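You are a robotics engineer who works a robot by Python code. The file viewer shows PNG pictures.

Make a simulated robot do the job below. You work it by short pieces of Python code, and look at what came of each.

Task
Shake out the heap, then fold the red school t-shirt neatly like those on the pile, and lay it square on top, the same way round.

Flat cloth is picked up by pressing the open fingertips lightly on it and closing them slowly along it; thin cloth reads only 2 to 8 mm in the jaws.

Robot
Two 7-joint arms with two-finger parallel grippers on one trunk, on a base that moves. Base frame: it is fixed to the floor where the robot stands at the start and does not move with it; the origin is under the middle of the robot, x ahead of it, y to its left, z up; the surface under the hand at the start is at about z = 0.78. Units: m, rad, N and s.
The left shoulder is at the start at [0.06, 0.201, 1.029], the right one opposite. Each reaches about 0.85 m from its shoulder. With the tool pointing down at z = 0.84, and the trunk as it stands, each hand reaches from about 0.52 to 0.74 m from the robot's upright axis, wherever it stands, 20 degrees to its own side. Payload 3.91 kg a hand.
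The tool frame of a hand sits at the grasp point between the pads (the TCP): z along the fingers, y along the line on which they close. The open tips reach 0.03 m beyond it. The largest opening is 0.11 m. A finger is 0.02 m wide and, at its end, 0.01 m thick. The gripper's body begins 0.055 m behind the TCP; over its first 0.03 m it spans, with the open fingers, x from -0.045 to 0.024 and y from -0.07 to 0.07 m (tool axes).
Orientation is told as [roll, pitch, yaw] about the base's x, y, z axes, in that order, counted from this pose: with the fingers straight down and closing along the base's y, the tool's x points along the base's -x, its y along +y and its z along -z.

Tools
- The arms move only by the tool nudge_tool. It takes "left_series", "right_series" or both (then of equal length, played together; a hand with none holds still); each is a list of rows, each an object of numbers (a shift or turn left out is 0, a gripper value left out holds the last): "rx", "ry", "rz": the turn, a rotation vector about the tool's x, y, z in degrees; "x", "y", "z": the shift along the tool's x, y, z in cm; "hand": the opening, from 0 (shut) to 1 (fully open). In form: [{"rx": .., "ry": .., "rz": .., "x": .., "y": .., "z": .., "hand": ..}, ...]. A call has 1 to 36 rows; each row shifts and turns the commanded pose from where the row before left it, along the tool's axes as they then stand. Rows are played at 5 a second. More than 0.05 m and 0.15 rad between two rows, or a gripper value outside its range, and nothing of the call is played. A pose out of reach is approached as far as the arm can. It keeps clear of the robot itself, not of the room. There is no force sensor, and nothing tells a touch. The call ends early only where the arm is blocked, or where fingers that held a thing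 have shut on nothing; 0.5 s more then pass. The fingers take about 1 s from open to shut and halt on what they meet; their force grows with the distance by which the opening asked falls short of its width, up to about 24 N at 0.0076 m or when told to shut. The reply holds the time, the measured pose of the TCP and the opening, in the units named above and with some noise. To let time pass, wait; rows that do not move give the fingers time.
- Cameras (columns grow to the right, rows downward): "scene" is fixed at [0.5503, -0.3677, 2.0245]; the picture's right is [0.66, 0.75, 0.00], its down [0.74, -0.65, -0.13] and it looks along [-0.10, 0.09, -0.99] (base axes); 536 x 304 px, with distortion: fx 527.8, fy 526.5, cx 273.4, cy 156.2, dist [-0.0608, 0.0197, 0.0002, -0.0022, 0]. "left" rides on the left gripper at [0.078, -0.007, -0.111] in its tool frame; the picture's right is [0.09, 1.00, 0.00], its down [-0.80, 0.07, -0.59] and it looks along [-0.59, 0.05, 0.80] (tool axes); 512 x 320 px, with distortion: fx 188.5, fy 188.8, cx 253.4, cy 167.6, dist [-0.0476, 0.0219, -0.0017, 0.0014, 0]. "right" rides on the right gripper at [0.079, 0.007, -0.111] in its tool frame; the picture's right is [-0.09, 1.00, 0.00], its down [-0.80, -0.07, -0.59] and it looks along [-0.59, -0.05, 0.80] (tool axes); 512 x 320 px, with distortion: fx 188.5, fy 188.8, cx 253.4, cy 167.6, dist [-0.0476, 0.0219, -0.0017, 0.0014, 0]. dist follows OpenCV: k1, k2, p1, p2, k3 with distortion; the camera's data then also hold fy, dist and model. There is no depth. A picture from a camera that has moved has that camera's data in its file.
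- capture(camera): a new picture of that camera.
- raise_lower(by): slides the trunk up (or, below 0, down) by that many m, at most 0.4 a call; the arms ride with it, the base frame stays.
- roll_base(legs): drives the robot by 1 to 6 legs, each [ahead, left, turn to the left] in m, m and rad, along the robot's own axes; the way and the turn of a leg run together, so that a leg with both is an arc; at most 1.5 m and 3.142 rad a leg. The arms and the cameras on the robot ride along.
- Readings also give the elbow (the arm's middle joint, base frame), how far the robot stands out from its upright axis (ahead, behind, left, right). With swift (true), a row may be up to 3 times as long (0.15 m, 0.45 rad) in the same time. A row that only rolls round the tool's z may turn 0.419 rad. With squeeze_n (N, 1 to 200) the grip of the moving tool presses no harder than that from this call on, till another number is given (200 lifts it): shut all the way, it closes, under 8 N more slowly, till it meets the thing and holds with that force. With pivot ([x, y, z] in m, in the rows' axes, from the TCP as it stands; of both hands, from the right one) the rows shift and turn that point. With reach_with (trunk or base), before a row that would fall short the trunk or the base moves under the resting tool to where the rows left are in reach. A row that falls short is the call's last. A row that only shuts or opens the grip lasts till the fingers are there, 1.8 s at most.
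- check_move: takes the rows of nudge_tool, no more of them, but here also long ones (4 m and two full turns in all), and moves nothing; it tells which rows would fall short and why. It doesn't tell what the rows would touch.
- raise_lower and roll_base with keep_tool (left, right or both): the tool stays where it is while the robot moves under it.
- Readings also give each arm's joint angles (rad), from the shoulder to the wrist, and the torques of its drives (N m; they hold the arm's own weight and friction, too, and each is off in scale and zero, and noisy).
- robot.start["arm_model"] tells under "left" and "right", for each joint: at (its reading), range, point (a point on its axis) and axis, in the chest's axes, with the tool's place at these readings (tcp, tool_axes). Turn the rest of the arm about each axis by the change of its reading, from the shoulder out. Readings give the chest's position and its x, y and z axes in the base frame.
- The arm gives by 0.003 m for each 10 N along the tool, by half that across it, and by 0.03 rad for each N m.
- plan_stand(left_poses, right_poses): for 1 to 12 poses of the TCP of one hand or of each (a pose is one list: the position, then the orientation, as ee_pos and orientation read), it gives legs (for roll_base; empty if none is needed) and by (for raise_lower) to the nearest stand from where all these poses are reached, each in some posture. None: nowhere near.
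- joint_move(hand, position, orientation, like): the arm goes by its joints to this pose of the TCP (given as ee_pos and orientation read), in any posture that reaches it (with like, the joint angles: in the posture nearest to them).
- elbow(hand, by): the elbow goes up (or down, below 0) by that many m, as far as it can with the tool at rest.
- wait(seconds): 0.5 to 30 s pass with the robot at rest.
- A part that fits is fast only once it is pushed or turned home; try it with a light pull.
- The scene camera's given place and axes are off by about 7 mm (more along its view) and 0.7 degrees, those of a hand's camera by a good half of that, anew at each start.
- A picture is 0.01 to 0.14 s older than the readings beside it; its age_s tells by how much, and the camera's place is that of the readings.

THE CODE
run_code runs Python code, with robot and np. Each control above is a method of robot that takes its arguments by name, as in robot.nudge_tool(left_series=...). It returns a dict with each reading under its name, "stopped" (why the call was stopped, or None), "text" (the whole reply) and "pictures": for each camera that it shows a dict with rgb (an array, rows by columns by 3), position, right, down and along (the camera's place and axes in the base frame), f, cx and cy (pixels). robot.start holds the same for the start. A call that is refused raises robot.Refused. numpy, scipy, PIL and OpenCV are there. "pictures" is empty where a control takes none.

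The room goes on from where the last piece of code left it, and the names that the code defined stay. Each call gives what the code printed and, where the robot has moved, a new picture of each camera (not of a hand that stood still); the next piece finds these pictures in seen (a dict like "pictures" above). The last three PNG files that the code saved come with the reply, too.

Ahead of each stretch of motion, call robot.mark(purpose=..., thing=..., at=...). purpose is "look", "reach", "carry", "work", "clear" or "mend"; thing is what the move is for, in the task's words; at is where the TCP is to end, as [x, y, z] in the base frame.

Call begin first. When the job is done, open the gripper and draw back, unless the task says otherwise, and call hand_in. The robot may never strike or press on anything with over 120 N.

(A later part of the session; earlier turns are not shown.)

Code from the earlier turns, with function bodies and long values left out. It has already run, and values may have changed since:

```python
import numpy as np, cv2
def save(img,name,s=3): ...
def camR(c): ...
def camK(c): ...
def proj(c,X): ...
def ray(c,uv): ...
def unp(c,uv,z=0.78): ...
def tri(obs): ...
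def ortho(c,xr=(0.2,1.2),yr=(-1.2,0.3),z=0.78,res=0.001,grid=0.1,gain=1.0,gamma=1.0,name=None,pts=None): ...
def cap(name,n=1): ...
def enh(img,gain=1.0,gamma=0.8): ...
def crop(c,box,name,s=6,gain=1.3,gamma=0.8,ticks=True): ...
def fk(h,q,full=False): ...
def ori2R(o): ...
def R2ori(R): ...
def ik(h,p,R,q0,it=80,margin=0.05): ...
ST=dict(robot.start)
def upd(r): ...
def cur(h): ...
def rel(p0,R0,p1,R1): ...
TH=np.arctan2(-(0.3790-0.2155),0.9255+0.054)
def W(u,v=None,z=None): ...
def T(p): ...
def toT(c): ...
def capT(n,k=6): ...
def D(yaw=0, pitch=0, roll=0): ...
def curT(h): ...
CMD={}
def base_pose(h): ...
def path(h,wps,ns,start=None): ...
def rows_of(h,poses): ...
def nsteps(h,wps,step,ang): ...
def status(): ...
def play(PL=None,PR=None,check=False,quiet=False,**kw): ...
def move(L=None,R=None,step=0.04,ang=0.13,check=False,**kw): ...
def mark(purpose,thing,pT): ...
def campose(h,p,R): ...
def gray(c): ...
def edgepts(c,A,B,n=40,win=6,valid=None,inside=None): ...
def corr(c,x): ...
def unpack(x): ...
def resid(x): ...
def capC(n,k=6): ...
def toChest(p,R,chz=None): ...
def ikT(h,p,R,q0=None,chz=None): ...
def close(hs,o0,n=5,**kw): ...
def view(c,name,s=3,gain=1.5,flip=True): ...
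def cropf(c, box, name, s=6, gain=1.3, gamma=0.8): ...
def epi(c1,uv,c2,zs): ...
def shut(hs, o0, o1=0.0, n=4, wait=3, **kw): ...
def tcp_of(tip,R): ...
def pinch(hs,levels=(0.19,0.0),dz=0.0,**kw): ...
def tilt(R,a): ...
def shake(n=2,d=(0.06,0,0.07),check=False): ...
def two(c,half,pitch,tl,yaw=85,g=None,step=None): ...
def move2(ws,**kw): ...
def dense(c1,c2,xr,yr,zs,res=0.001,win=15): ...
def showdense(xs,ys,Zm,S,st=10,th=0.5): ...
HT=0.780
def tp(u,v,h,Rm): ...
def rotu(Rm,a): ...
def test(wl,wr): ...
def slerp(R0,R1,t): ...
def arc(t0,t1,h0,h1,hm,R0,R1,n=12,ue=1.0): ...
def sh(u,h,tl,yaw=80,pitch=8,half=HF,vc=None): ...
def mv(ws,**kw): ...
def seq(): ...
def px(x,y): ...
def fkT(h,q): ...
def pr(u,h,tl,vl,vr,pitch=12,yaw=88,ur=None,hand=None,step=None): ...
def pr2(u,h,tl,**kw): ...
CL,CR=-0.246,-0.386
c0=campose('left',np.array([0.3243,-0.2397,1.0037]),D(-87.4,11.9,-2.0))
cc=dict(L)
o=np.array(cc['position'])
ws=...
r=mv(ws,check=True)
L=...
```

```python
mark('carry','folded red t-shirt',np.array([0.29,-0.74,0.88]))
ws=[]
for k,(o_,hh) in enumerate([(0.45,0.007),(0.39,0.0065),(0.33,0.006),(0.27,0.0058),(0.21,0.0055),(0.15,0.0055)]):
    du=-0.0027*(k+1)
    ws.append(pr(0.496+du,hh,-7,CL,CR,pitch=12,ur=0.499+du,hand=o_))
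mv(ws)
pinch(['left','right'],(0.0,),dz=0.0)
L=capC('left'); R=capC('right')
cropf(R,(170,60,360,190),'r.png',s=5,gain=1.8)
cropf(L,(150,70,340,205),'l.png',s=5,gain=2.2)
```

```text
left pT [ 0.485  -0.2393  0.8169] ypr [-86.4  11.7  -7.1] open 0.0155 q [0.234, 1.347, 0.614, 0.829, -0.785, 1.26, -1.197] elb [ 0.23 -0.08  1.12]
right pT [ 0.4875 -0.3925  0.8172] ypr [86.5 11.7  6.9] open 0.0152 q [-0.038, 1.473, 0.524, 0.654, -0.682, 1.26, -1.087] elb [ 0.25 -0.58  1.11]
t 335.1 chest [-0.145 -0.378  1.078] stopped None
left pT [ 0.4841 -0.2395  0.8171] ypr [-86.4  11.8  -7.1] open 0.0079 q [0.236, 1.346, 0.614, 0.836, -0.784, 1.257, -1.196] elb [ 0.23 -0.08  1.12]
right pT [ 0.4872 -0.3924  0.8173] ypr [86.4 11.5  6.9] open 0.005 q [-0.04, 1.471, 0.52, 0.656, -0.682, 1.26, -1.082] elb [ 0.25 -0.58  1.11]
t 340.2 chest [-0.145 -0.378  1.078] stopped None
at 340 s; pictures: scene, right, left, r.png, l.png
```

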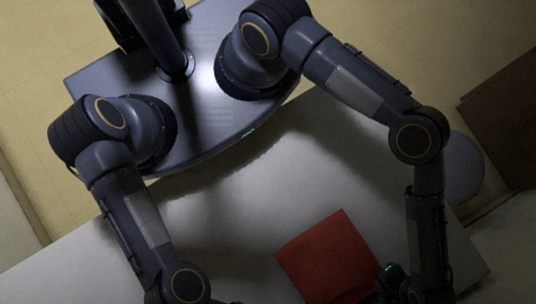

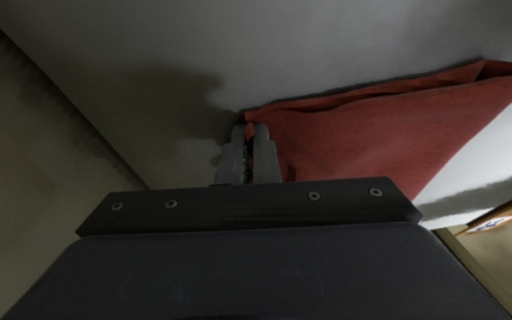

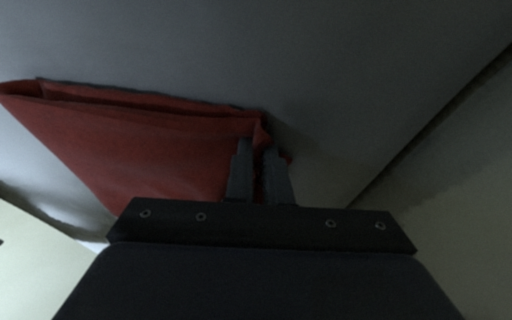

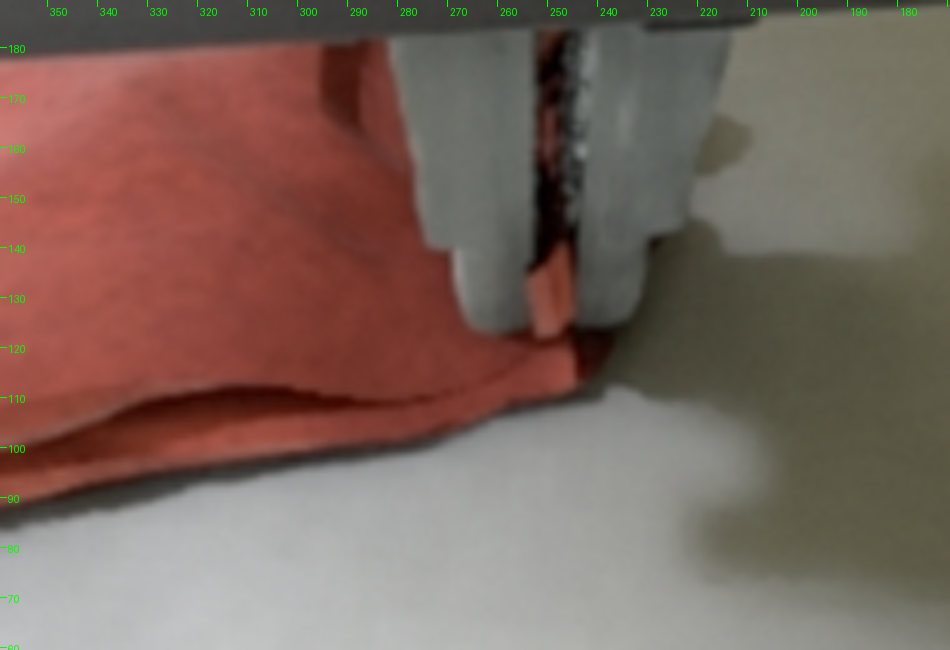

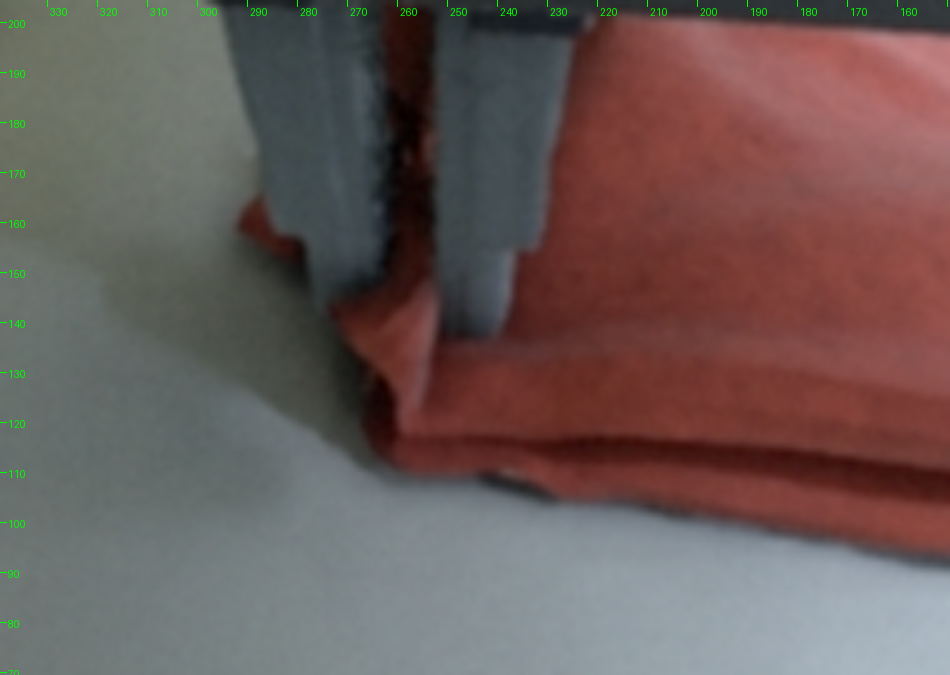

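```python
ws=[pr(0.478,0.04,-4,CL,CR,pitch=12,ur=0.481)]
mv(ws,step=0.012)
L=capC('left'); R=capC('right')
cropf(R,(170,50,360,190),'r.png',s=5,gain=1.8)
cropf(L,(150,60,340,205),'l.png',s=5,gain=2.2)
```

```text
left pT [ 0.4801 -0.2396  0.8495] ypr [-87.   11.8  -4.3] open 0.0069 q [0.246, 1.244, 0.62, 0.956, -0.784, 1.213, -1.15] elb [ 0.22 -0.07  1.15]
right pT [ 0.4835 -0.3923  0.8491] ypr [87.  12.   4.2] open 0.0046 q [-0.031, 1.365, 0.518, 0.794, -0.686, 1.206, -1.033] elb [ 0.24 -0.6   1.15]
t 341.3 chest [-0.144 -0.378  1.077] stopped None
at 341 s; pictures: scene, right, left, r.png, l.png
```

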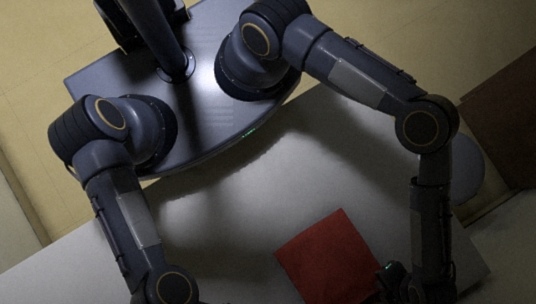

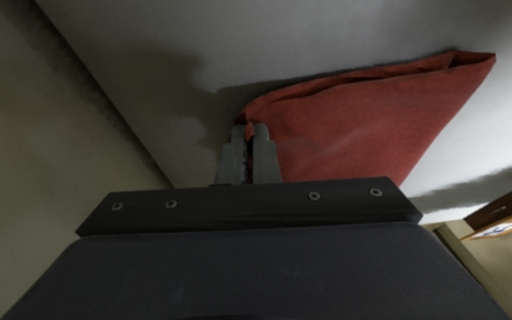

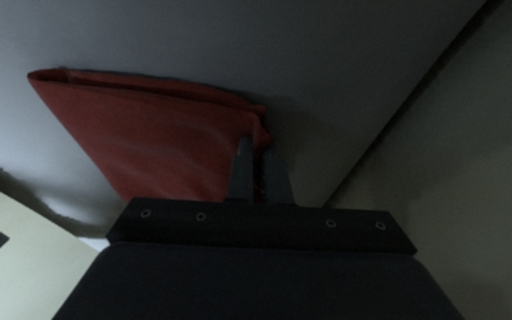

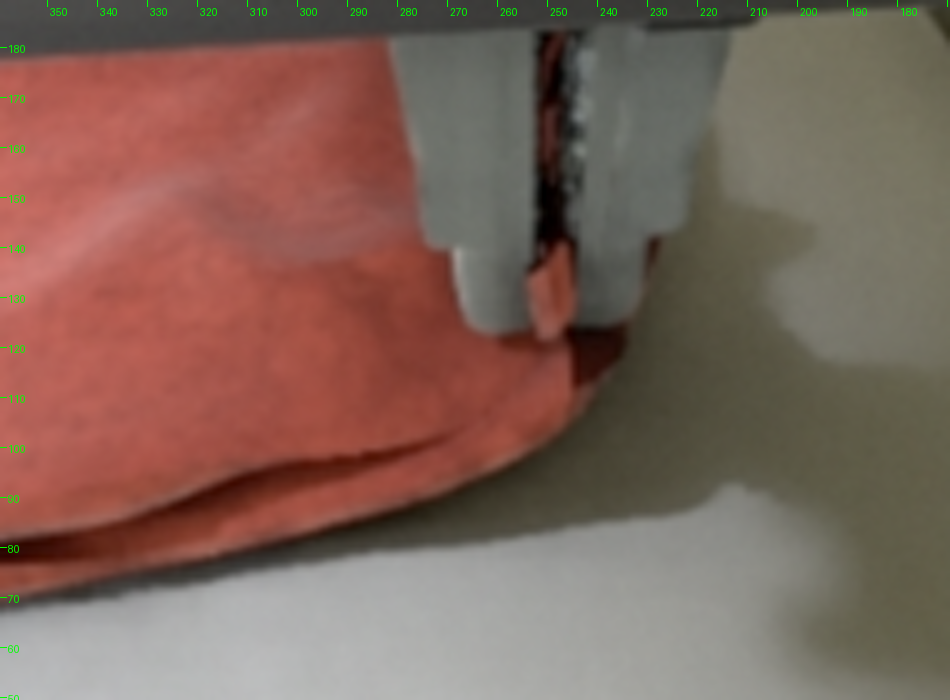

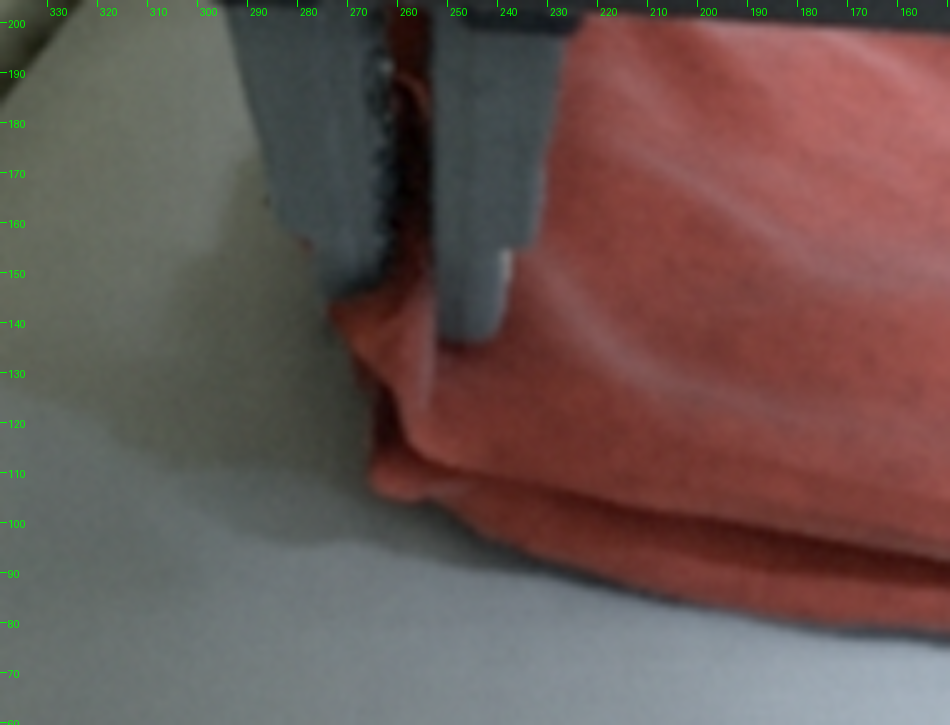

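```python
ws=[pr(0.462,0.09,0,CL,CR,pitch=12,ur=0.464),pr(0.43,0.15,6,CL,CR,pitch=12,ur=0.431),pr(0.385,0.20,12,CL,CR,pitch=12)]
r=mv(ws,step=0.025,check=True); print(r['text'][:200])
if 'every row' in r['text']:
    mv(ws,step=0.025)
    L=capC('left',k=3); R=capC('right',k=3)
    view(L,'l.png',s=2,gain=1.8); view(R,'r.png',s=2,gain=1.8)
```

```text
9 rows: every row is in reach
every row is in reach
left pT [ 0.3789 -0.2401  1.0093] ypr [-90.3  12.1  12. ] open 0.0066 q [0.391, 0.646, 0.778, 1.655, -0.785, 0.96, -0.895] elb [ 0.1  -0.01  1.3 ]
right pT [ 0.3787 -0.3925  1.0078] ypr [ 90.4  12.1 -12.1] open 0.0046 q [-0.035, 0.754, 0.567, 1.553, -0.766, 0.927, -0.675] elb [ 0.14 -0.66  1.31]
t 344.3 chest [-0.145 -0.378  1.077] stopped None
at 345 s; pictures: scene, right, left, l.png, r.png
```

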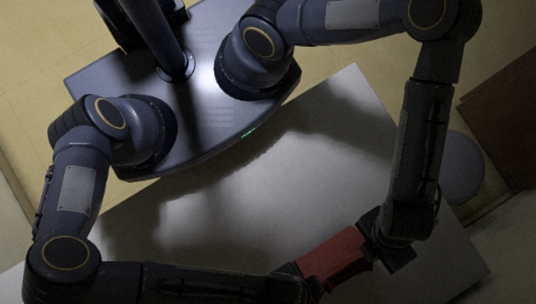

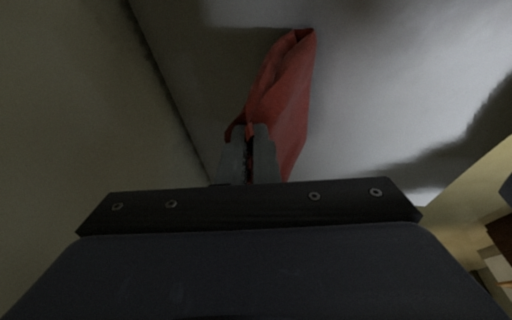

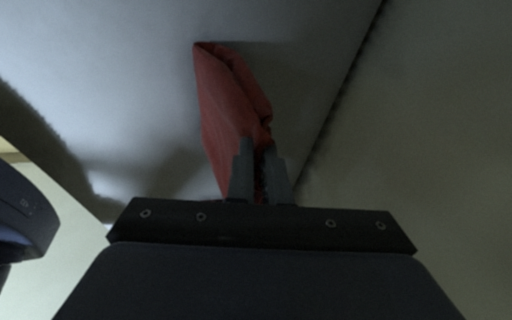

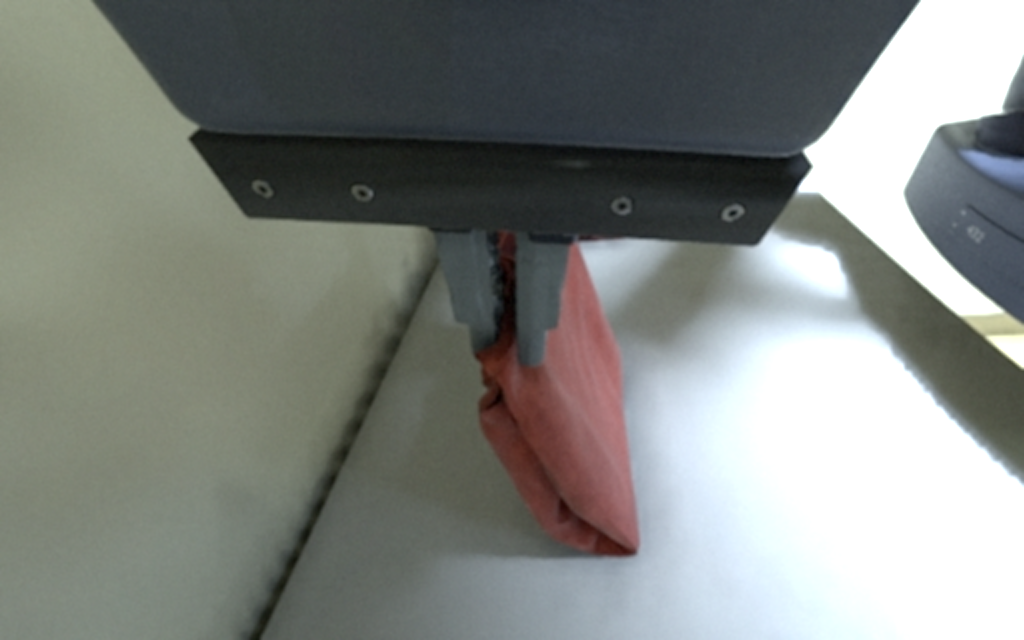

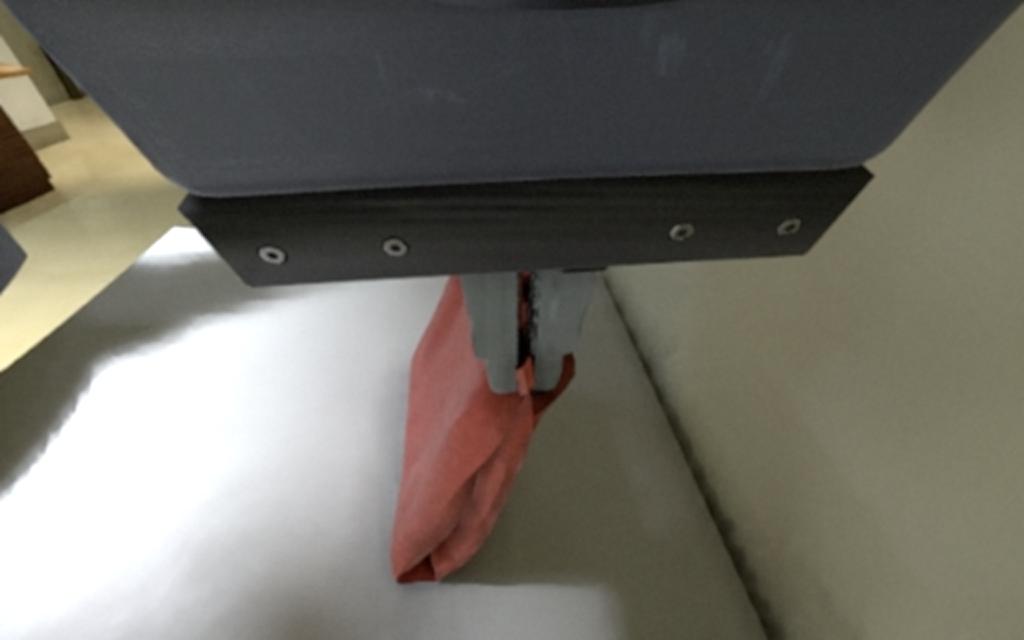

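```python
print('left fold corner',tri([(L,px(637,550)),(R,px(413,357))]))
print('right fold corner',tri([(R,px(398,580)),(L,px(621,357))]))
ws=[pr(0.39,0.26,22,CL,CR,pitch=12),pr(0.45,0.335,38,CL,CR,pitch=12)]
r=mv(ws,step=0.03,check=True); print(r['text'][:200])
if 'every row' in r['text']:
    mv(ws,step=0.03)
    L=capC('left',k=2); R=capC('right',k=2)
    view(L,'l.png',s=2,gain=1.8); view(R,'r.png',s=2,gain=1.8)
print(ST['stands out'],ST['robot x, y, heading'],TH)
```

```text
left fold corner (array([ 0.3322, -0.2249,  0.7977]), [array([-0.1, -0. ]), array([-0., -0.])])
right fold corner (array([ 0.3324, -0.4081,  0.7819]), [array([ 3.1, -0.1]), array([ 2. , -0.1])])
5 rows: every row is in reach
every row is in reach
left pT [ 0.4318 -0.2397  1.1387] ypr [-95.9  10.7  38.9] open 0.0066 q [0.365, 0.442, 0.81, 1.62, -0.897, 0.744, -0.885] elb [ 0.05 -0.02  1.35]
right pT [ 0.4323 -0.3928  1.1376] ypr [ 95.8  10.6 -38.6] open 0.0046 q [-0.147, 0.564, 0.515, 1.513, -0.981, 0.787, -0.606] elb [ 0.09 -0.65  1.35]
t 346.1 chest [-0.145 -0.378  1.076] stopped None
[0.61, 0.29, 0.44, 0.35] [0.1762, -0.2969, -0.17] -0.16539700122377635
at 346 s; pictures: scene, right, left, l.png, r.png
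```

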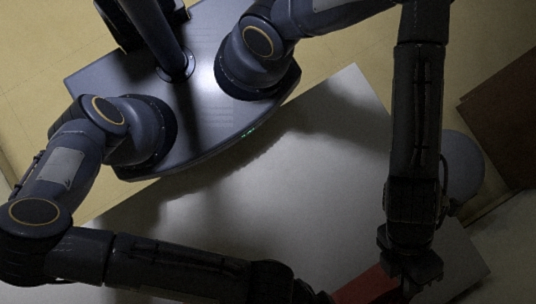

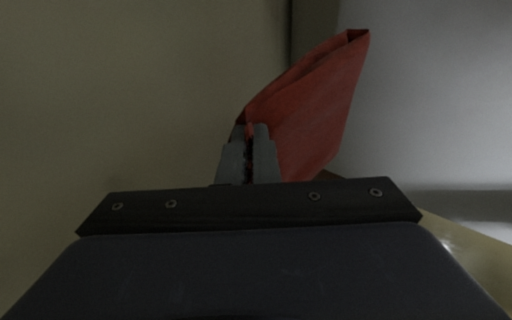

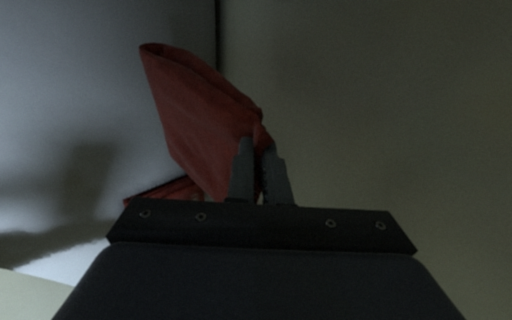

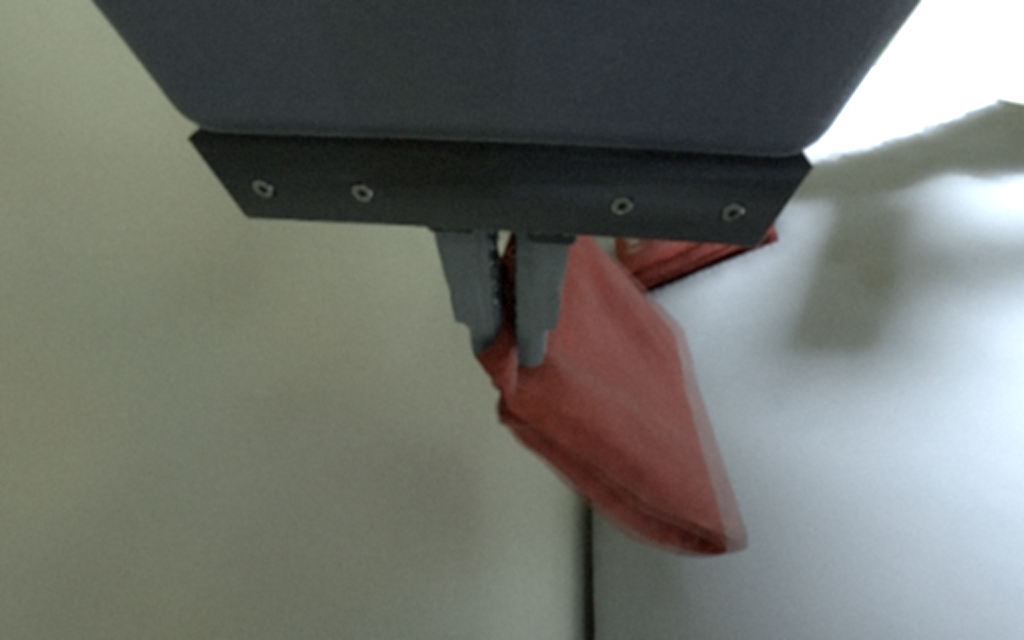

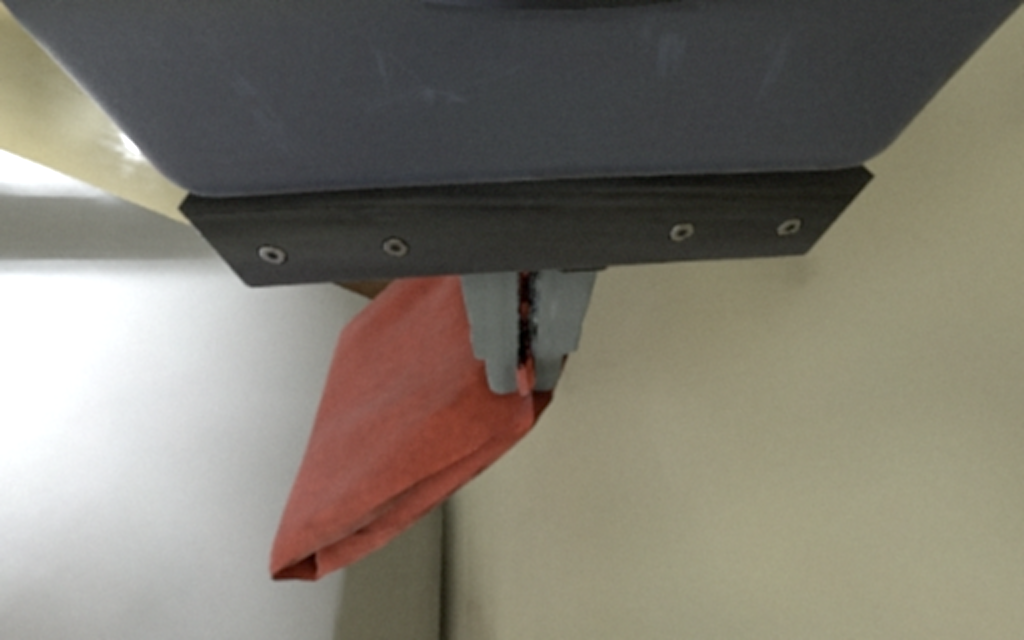

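```python
upd(robot.roll_base(legs=[[-0.115,-0.33,0.004]])); CMD.clear(); status()
robot.wait(seconds=0.5)
L=capC('left',k=2); R=capC('right',k=2); S=capC('scene',k=2)
view(L,'l.png',s=2,gain=1.8); view(R,'r.png',s=2,gain=1.8)
print(ST['stands out'],ST['robot x, y, heading'])
```

```text
left pT [ 0.3165 -0.5678  1.1378] ypr [-95.4  10.7  38.9] open 0.0066 q [0.365, 0.442, 0.808, 1.621, -0.899, 0.742, -0.883] elb [-0.07 -0.36  1.35]
right pT [ 0.318  -0.721   1.1373] ypr [ 96.2  10.6 -38.5] open 0.0046 q [-0.147, 0.565, 0.515, 1.511, -0.979, 0.789, -0.607] elb [-0.02 -0.99  1.35]
t 351.1 chest [-0.26  -0.711  1.076] stopped None
[0.61, 0.29, 0.44, 0.35] [0.0054, -0.6082, -0.164]
at 352 s; pictures: scene, right, left, l.png, r.png
```

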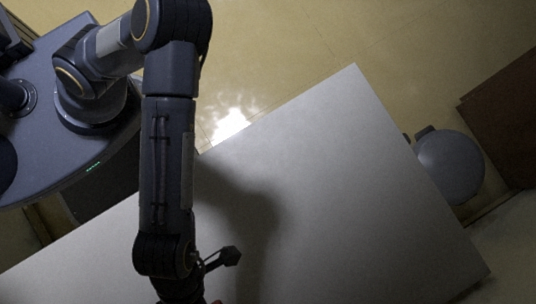

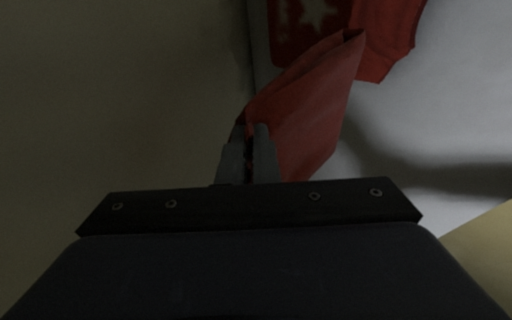

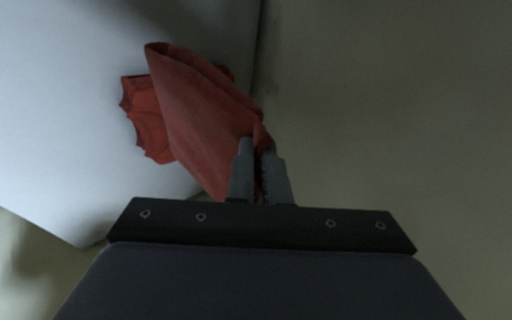

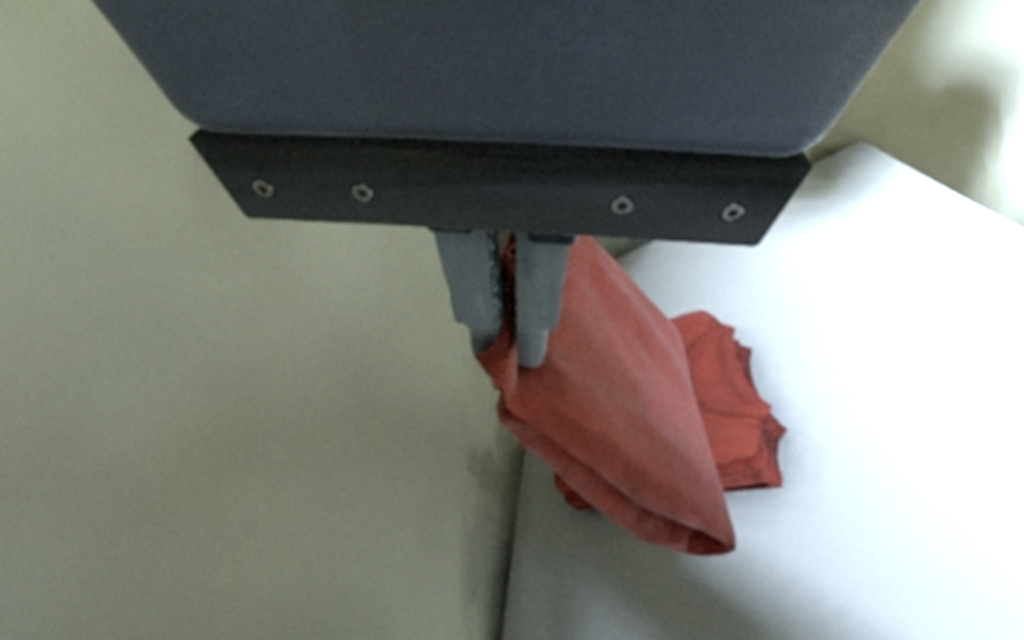

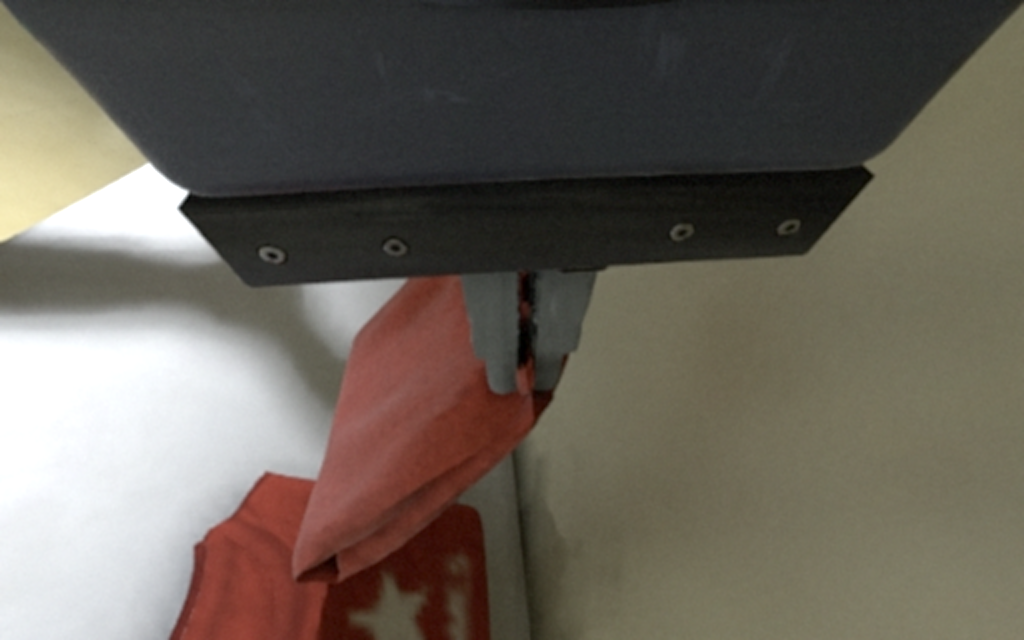

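```python
L=capC('left',k=4); R=capC('right',k=4)
ortho(R,xr=(0.22,0.56),yr=(-0.90,-0.60),z=0.838,res=0.0004,grid=0.02,gain=2.0,name='r.png')
ortho(L,xr=(0.22,0.56),yr=(-0.90,-0.60),z=0.838,res=0.0004,grid=0.02,gain=2.0,name='l.png')
print('left fold corner',tri([(L,px(734,546)),(R,px(356,338))]))
print('right fold corner',tri([(R,px(294,575)),(L,px(680,332))]))
print('pile L shoulder corner',tri([(R,px(266,472)),(L,px(722,476))]))
view(L,'o.png',s=2,gain=1.8)
```

```text
left fold corner (array([ 0.3088, -0.5526,  0.9247]), [array([ 0.2, -0. ]), array([0.1, 0. ])])
right fold corner (array([ 0.3106, -0.738 ,  0.9176]), [array([2., 0.]), array([ 1.1, -0.2])])
pile L shoulder corner (array([ 0.3051, -0.6392,  0.8276]), [array([-11.9,  -0.2]), array([-10.7,   2.4])])
at 352 s; pictures: r.png, l.png, o.png
```

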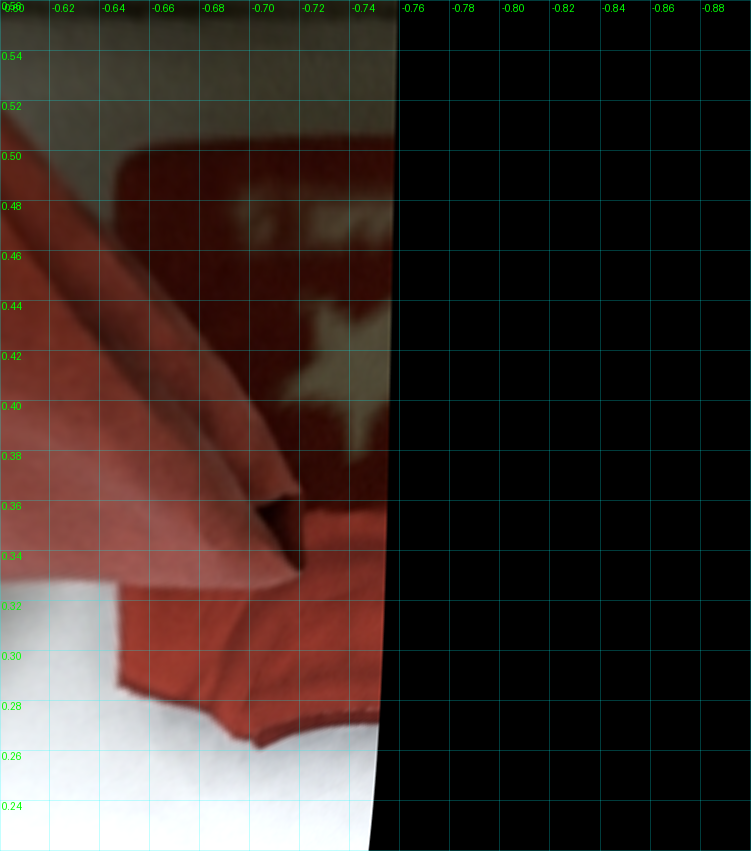

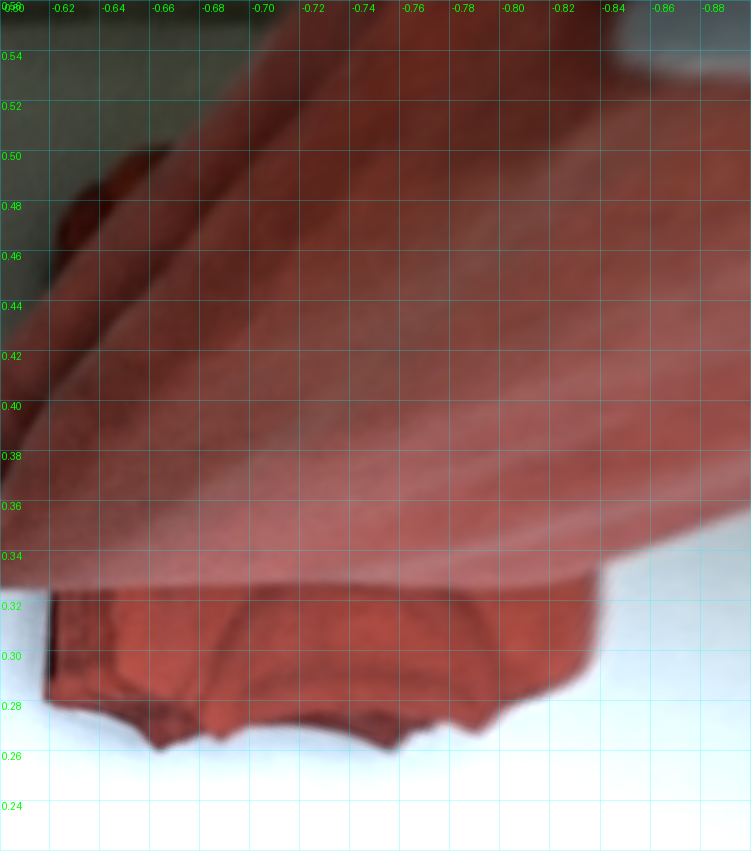

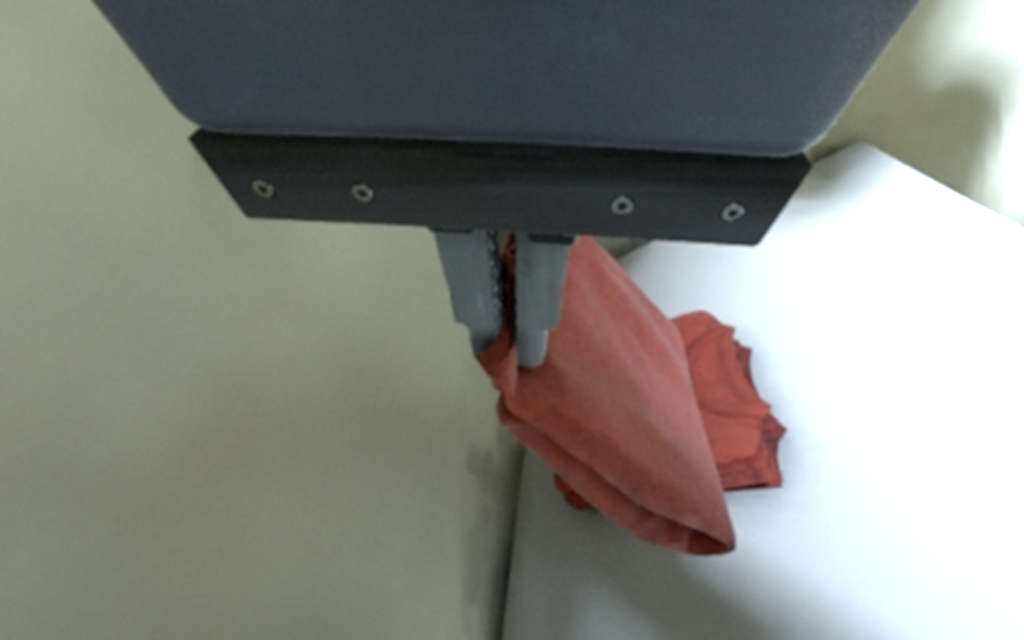

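```python
PVL,PVR=-0.6715,-0.8115
def pp(u,z,tl,dv=0.0,du=0.0,**kw): return pr(u+du,z-HT,tl,PVL+dv,PVR+dv,pitch=12,ur=u-du,**kw)
ws=[pp(0.50,1.085,44),pp(0.53,1.052,45)]
arcw=[pp(0.508-0.199*np.sin(t_),0.846+0.192*np.cos(t_),45+20*max(0,t_)/1.5) for t_ in np.radians(np.linspace(-6,87,12))]
r=mv(ws+arcw,step=0.03,check=True); print(r['text'][:500])
if 'every row' in r['text']:
    mark('carry','folded red t-shirt',arcw[-1][0][0])
    mv(ws,step=0.025)
    robot.wait(seconds=0.5)
    L=capC('left',k=3); R=capC('right',k=3)
    view(L,'l.png',s=2,gain=1.8); view(R,'r.png',s=2,gain=1.8)
```

```text
24 rows: every row is in reach
every row is in reach
left pT [ 0.5093 -0.6661  1.0724] ypr [-96.9   9.9  45.7] open 0.0066 q [-0.028, 1.084, 0.648, 0.843, -1.157, 0.752, -0.953] elb [ 0.1  -0.46  1.23]
right pT [ 0.509  -0.8179  1.0724] ypr [ 97.1   9.7 -45.8] open 0.0046 q [0.049, 0.984, 0.522, 0.918, -0.941, 0.663, -1.103] elb [ 0.08 -0.99  1.25]
t 354.8 chest [-0.259 -0.712  1.077] stopped None
at 356 s; pictures: scene, right, left, l.png, r.png
```

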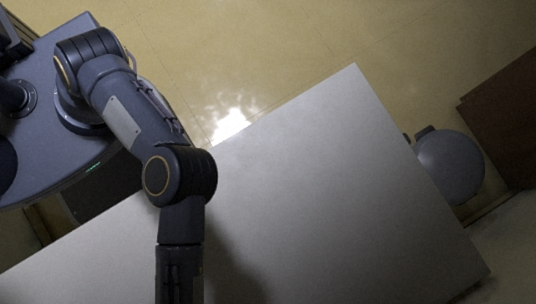

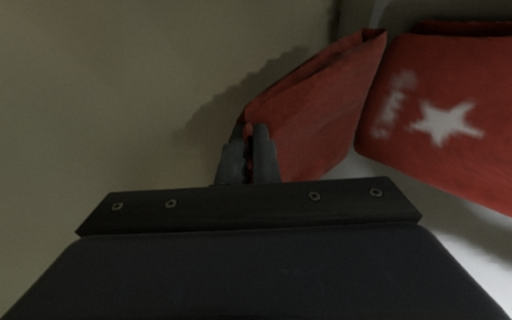

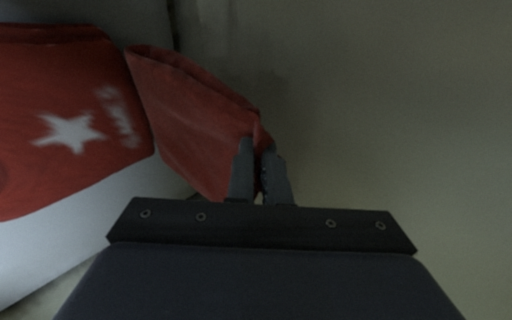

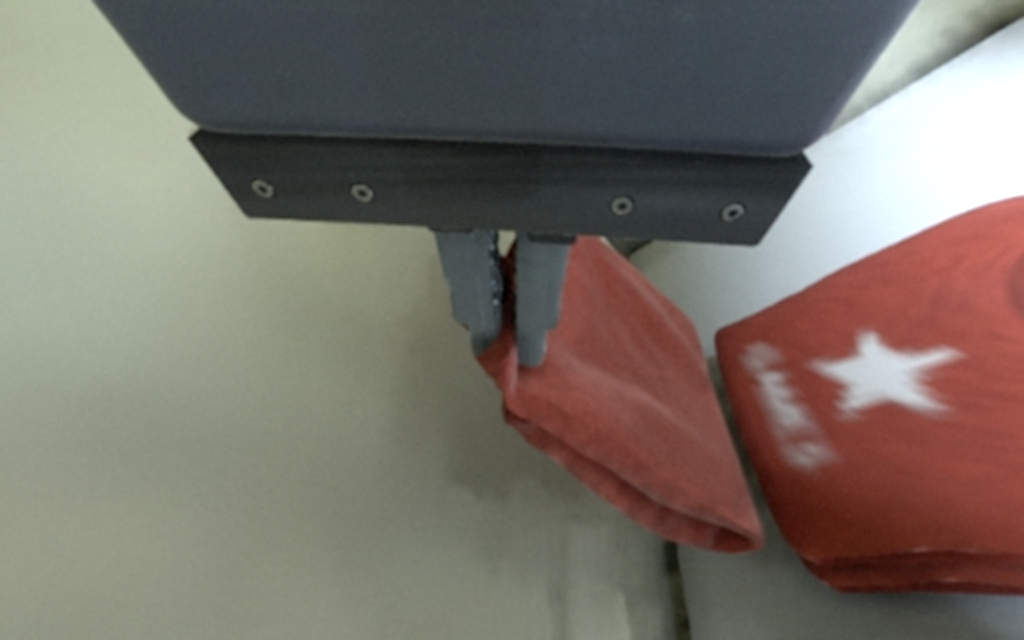

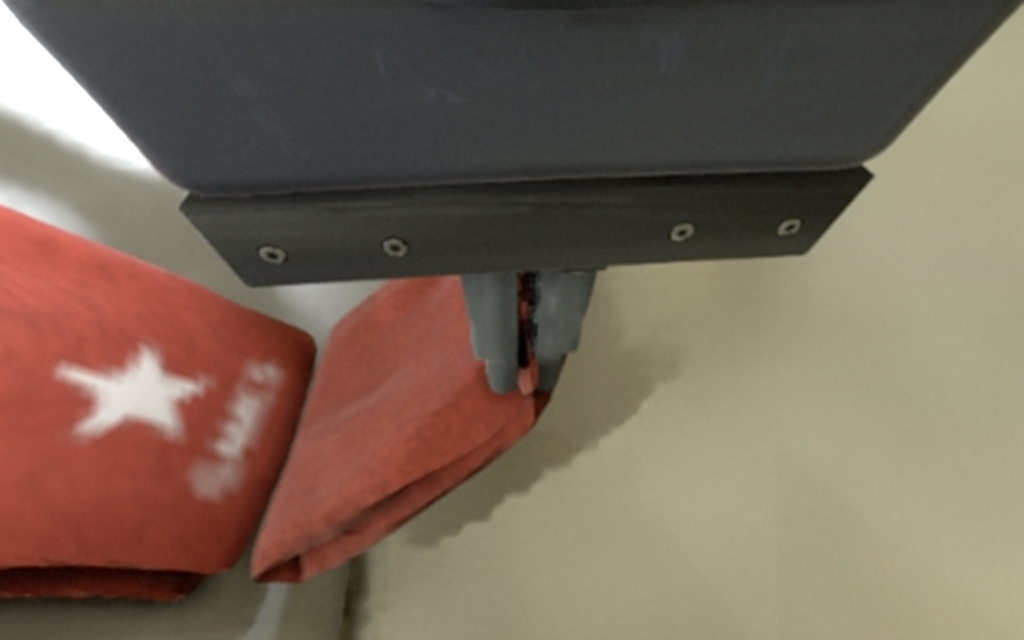

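```python
print('left fold corner',tri([(L,px(762,543)),(R,px(336,326))]))
print('right fold corner',tri([(R,px(252,576)),(L,px(692,322))]))
print('star near tip',tri([(L,px(963,354)),(R,px(57,372))]))
print('star left tip',tri([(L,px(947,409)),(R,px(148,346))]), tri([(L,px(866,333)),(R,px(74,434))]))
res=dense(L,R,(0.34,0.51),(-0.84,-0.64),np.arange(0.815,0.86,0.001),res=0.001,win=21)
showdense(*res,st=14,th=0.6)
```

```text
left fold corner (array([ 0.5087, -0.6485,  0.8632]), [array([-1.4,  0.1]), array([-0.8, -0.2])])
right fold corner (array([ 0.5109, -0.8367,  0.8553]), [array([-1.6,  0. ]), array([-0.8,  0.2])])
star near tip (array([ 0.3769, -0.742 ,  0.8336]), [array([ 1.6, -0.6]), array([1.7, 0.6])])
star left tip (array([ 0.4015, -0.711 ,  0.837 ]), [array([ 2.2, -0.5]), array([1.6, 0.7])]) (array([ 0.4052, -0.7749,  0.8369]), [array([-0.9,  0.4]), array([-1.5, -0.3])])
       640  654  668  682  696  710  724  738  752  766  780  794  808  822  836
0.510   49   55   56   54   38   40   41   39   35   41   43   36   39    .    .
0.496    .    .   56   55    .    .   51   53   59   59   60    .    .    .    .
0.482    .    .    .    .   60   58   58   57   58   59   59   62    .    .    .
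0.468    .    .    .   59   59   57   57   56   57   58   58   62   62    .    .
0.454    .    .    .    .   58   57   55   55   57   57   58   61    .    .   52
0.440    .    .    .    .    .   56   55   55   57   58   58   60    .    .    .
0.426    .    .    .    .   58   55   55   55   57   57   57    .    .    .    .
0.412    .    .    .    .    .   57   56   56   57   57   58    .    .    .    .
0.398    .    .    .    .    .    .   56   56   57   58    .    .    .    .    .
0.384    .    .    .    .    .    .    .   57    .    .    .    .    .    .    .
0.370    .    .    .    .    .    .    .    .    .    .    .    .    .    .    .
0.356    .    .    .    .    .    .    .    .    .    .    .    .    .    .    .
0.342    .    .    .    .    .    .    .    .    .    .    .    .    .    .    .
at 356 s; pictures: none, as the robot has not moved
```

```python
def arcpt(deg):
    t_=np.radians(deg); Rr_=0.193+0.005*max(0,deg)/87
    return pp(0.503-Rr_*np.sin(t_),0.843+Rr_*np.cos(t_),45+20*max(0,deg)/87)
ws=[pp(0.522,1.035,45)]+[arcpt(d_) for d_ in (0,8,16,24,32,40,48,56,64,70)]
r=mv(ws,step=0.03,check=True); print(r['text'][:300])
if 'every row' in r['text']:
    mv(ws,step=0.03)
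    L=capC('left',k=3); R=capC('right',k=3)
    view(L,'l.png',s=2,gain=1.8); view(R,'r.png',s=2,gain=1.8)
```

```text
11 rows: every row is in reach
every row is in reach
!! stopped in row 11 (right hand): the arm was blocked; the commanded pose is now the measured one ['stopped in row 11 (right hand): the arm was blocked; the commanded pose is now the measured one']
left pT [ 0.2984 -0.6657  0.9402] ypr [-99.3   7.9  60.7] open 0.0063 q [0.127, 0.922, 0.506, 2.023, -2.704, 0.881, 0.764] elb [ 0.06 -0.41  1.26]
right pT [ 0.299  -0.8157  0.9404] ypr [ 99.4   7.6 -60.9] open 0.0046 q [0.342, 0.853, 0.555, 2.08, -2.834, 0.798, 0.757] elb [ 0.04 -1.07  1.26]
t 358.8 chest [-0.259 -0.71   1.076] stopped stopped in row 11 (right hand): the arm was blocked; the commanded pose is now the measured one
at 359 s; pictures: scene, right, left, l.png, r.png
```

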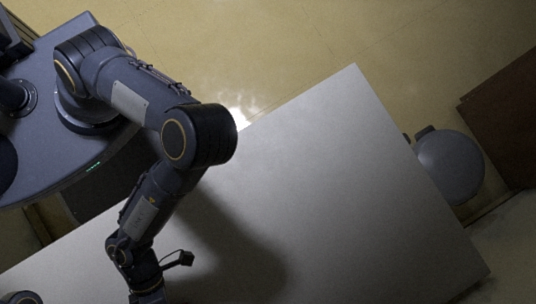

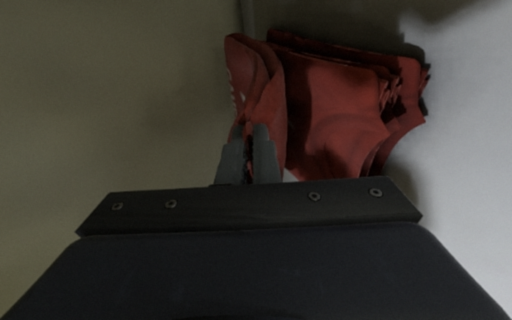

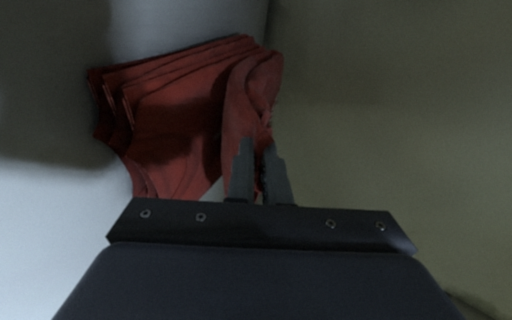

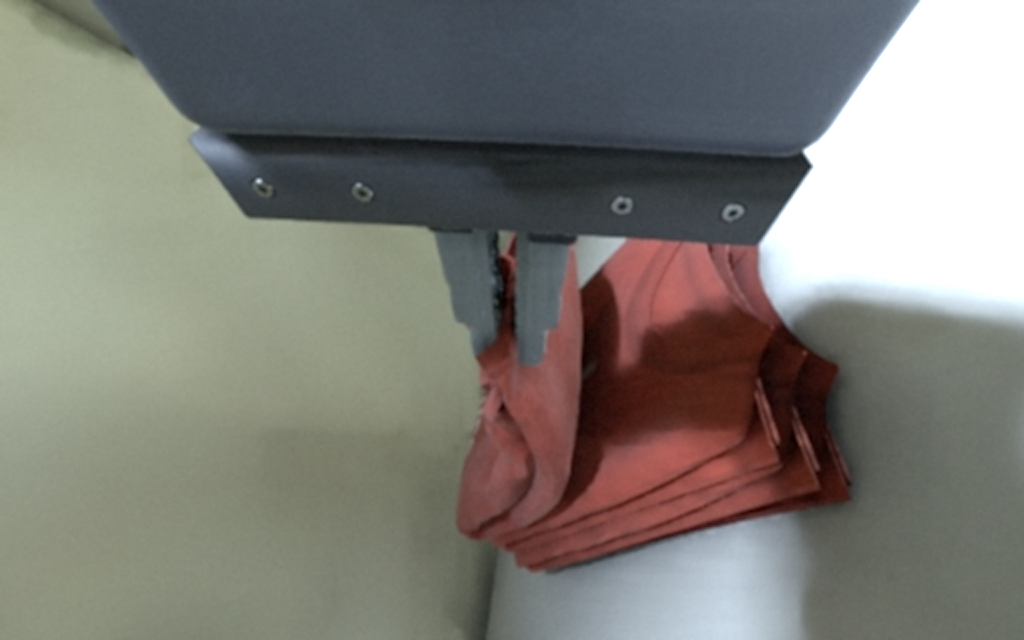

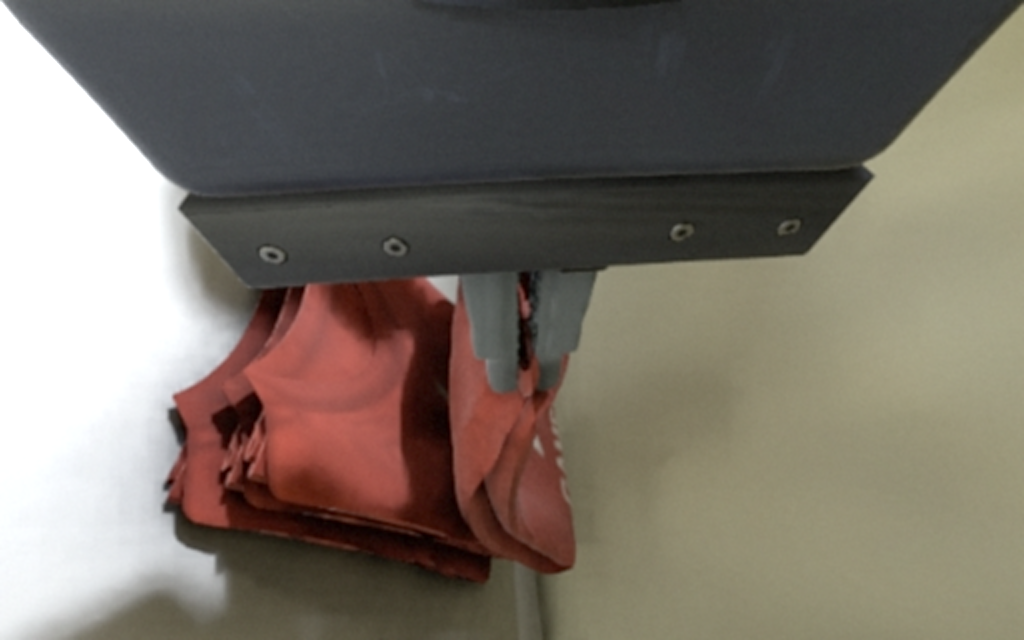

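```python
print(ST['text'][:1800])
for h in ['left','right']:
    p,Rt,pts=fkT(h,ST[h+'_joint angles']); print(h,np.round(pts,3).tolist())
```

```text
time: 358.8
left_ee_pos: [0.5657, -0.6527, 0.9402]
left_orientation: [1.06, -0.138, -1.899]
left_opening: 0.0063
left_joint angles: [0.127, 0.922, 0.506, 2.023, -2.704, 0.881, 0.764]
left_joint torques: [-4.66, -13.27, 4.72, -1.3, -0.74, 0.3, -0.13]
left_elbow: [0.377, -0.359, 1.257]
right_ee_pos: [0.5416, -0.8008, 0.9404]
right_orientation: [-1.063, -0.133, 1.569]
right_opening: 0.0046
right_joint angles: [0.342, 0.853, 0.555, 2.08, -2.834, 0.798, 0.757]
right_joint torques: [-3.0, -16.7, 4.68, -2.17, -0.59, 0.59, -0.05]
right_elbow: [0.243, -1.007, 1.256]
left joints allow a turn about the tool's z of: [4.189, -3.491]
right joints allow a turn about the tool's z of: [3.665, -3.84]
trunk travel left (down, up): [-0.521, 0.069]
robot x, y, heading: [0.0055, -0.608, -0.164]
stands out: [0.6, 0.29, 0.38, 0.43]
chest position: [0.0081, -0.6049, 1.0764]
chest axes: [[0.9868, -0.1617, -0.0023], [0.1617, 0.9868, -0.001], [0.0025, 0.0006, 1.0]]
stopped in row 11 (right hand): the arm was blocked; the commanded pose is now the measured one
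left [[-0.201, -0.563, 0.925], [-0.201, -0.508, 1.076], [-0.121, -0.477, 1.13], [0.066, -0.404, 1.256], [0.084, -0.474, 1.187], [0.123, -0.622, 1.04], [0.182, -0.637, 1.006]]
right [[-0.201, -0.856, 0.926], [-0.2, -0.91, 1.077], [-0.128, -0.957, 1.131], [0.04, -1.066, 1.257], [0.067, -0.999, 1.188], [0.123, -0.857, 1.04], [0.183, -0.842, 1.007]]
at 359 s; pictures: none, as the robot has not moved
```

```python
CMD.clear()
for tl in [60,55,50,45]:
    for pit in [12,6,18]:
        w=pr(0.306,0.856-HT,tl,PVL,PVR,pitch=pit)
        s=''
        for h,(p_,R_) in zip(['left','right'],w):
            q,err=ikT(h,p_,R_,np.array(ST[h+'_joint angles']))
            s+=f' {h[0]} {np.round(q,2).tolist()} {err:.4f}'
        print(tl,pit,s)
for h in ['left','right']:
    p,Rm=curT(h)[:2]; print(h,'tip',np.round(p+0.03*Rm[:,2],4))
ortho(R,xr=(0.22,0.56),yr=(-0.90,-0.60),z=0.85,res=0.0004,grid=0.02,gain=1.5,name='r.png')
ortho(L,xr=(0.22,0.56),yr=(-0.90,-0.60),z=0.85,res=0.0004,grid=0.02,gain=1.5,name='l.png')
```

```text
60 12  l [0.37, 1.2, 0.73, 2.02, -2.81, 1.1, 0.56] 0.0286 r [1.01, 1.8, 1.36, 2.08, -2.81, 1.15, -0.47] 0.0286
60 6  l [0.08, 1.14, 0.44, 2.01, -2.75, 1.13, 0.82] 0.0001 r [0.51, 1.16, 0.75, 2.08, -2.81, 1.13, 0.51] 0.0263
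60 18  l [0.75, 1.48, 1.08, 2.02, -2.81, 0.98, 0.01] 0.0328 r [1.1, 2.01, 1.44, 2.07, -2.81, 1.03, -0.74] 0.0017
55 12  l [0.15, 1.07, 0.46, 2.01, -2.78, 0.92, 0.8] 0.0000 r [0.66, 1.21, 0.86, 2.07, -2.81, 0.93, 0.33] 0.0001
55 6  l [0.07, 1.09, 0.44, 1.99, -2.63, 1.01, 0.77] 0.0001 r [0.28, 1.01, 0.47, 2.06, -2.77, 0.95, 0.75] 0.0001
55 18  l [0.58, 1.33, 0.91, 2.01, -2.81, 0.93, 0.28] 0.0002 r [0.83, 1.32, 1.0, 2.06, -2.81, 0.82, 0.12] 0.0000
50 12  l [0.13, 1.03, 0.46, 1.98, -2.64, 0.8, 0.74] 0.0000 r [0.34, 0.95, 0.49, 2.04, -2.77, 0.72, 0.73] 0.0000
50 6  l [0.04, 1.04, 0.43, 1.96, -2.49, 0.9, 0.7] 0.0001 r [0.25, 0.96, 0.46, 2.03, -2.63, 0.83, 0.69] 0.0001
50 18  l [0.23, 1.02, 0.48, 1.99, -2.8, 0.7, 0.79] 0.0001 r [0.6, 1.05, 0.73, 2.03, -2.79, 0.65, 0.48] 0.0000
45 12  l [0.1, 0.98, 0.44, 1.94, -2.48, 0.68, 0.66] 0.0002 r [0.29, 0.9, 0.45, 2.0, -2.62, 0.59, 0.66] 0.0002
45 6  l [0.01, 1.0, 0.41, 1.92, -2.34, 0.79, 0.61] 0.0000 r [0.2, 0.91, 0.42, 2.0, -2.47, 0.7, 0.61] 0.0000
45 18  l [0.19, 0.98, 0.47, 1.95, -2.64, 0.58, 0.72] 0.0002 r [0.39, 0.91, 0.49, 2.0, -2.78, 0.48, 0.72] 0.0002
left tip [ 0.3239 -0.6719  0.9257]
right tip [ 0.3245 -0.8095  0.9259]
at 359 s; pictures: r.png, l.png
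```

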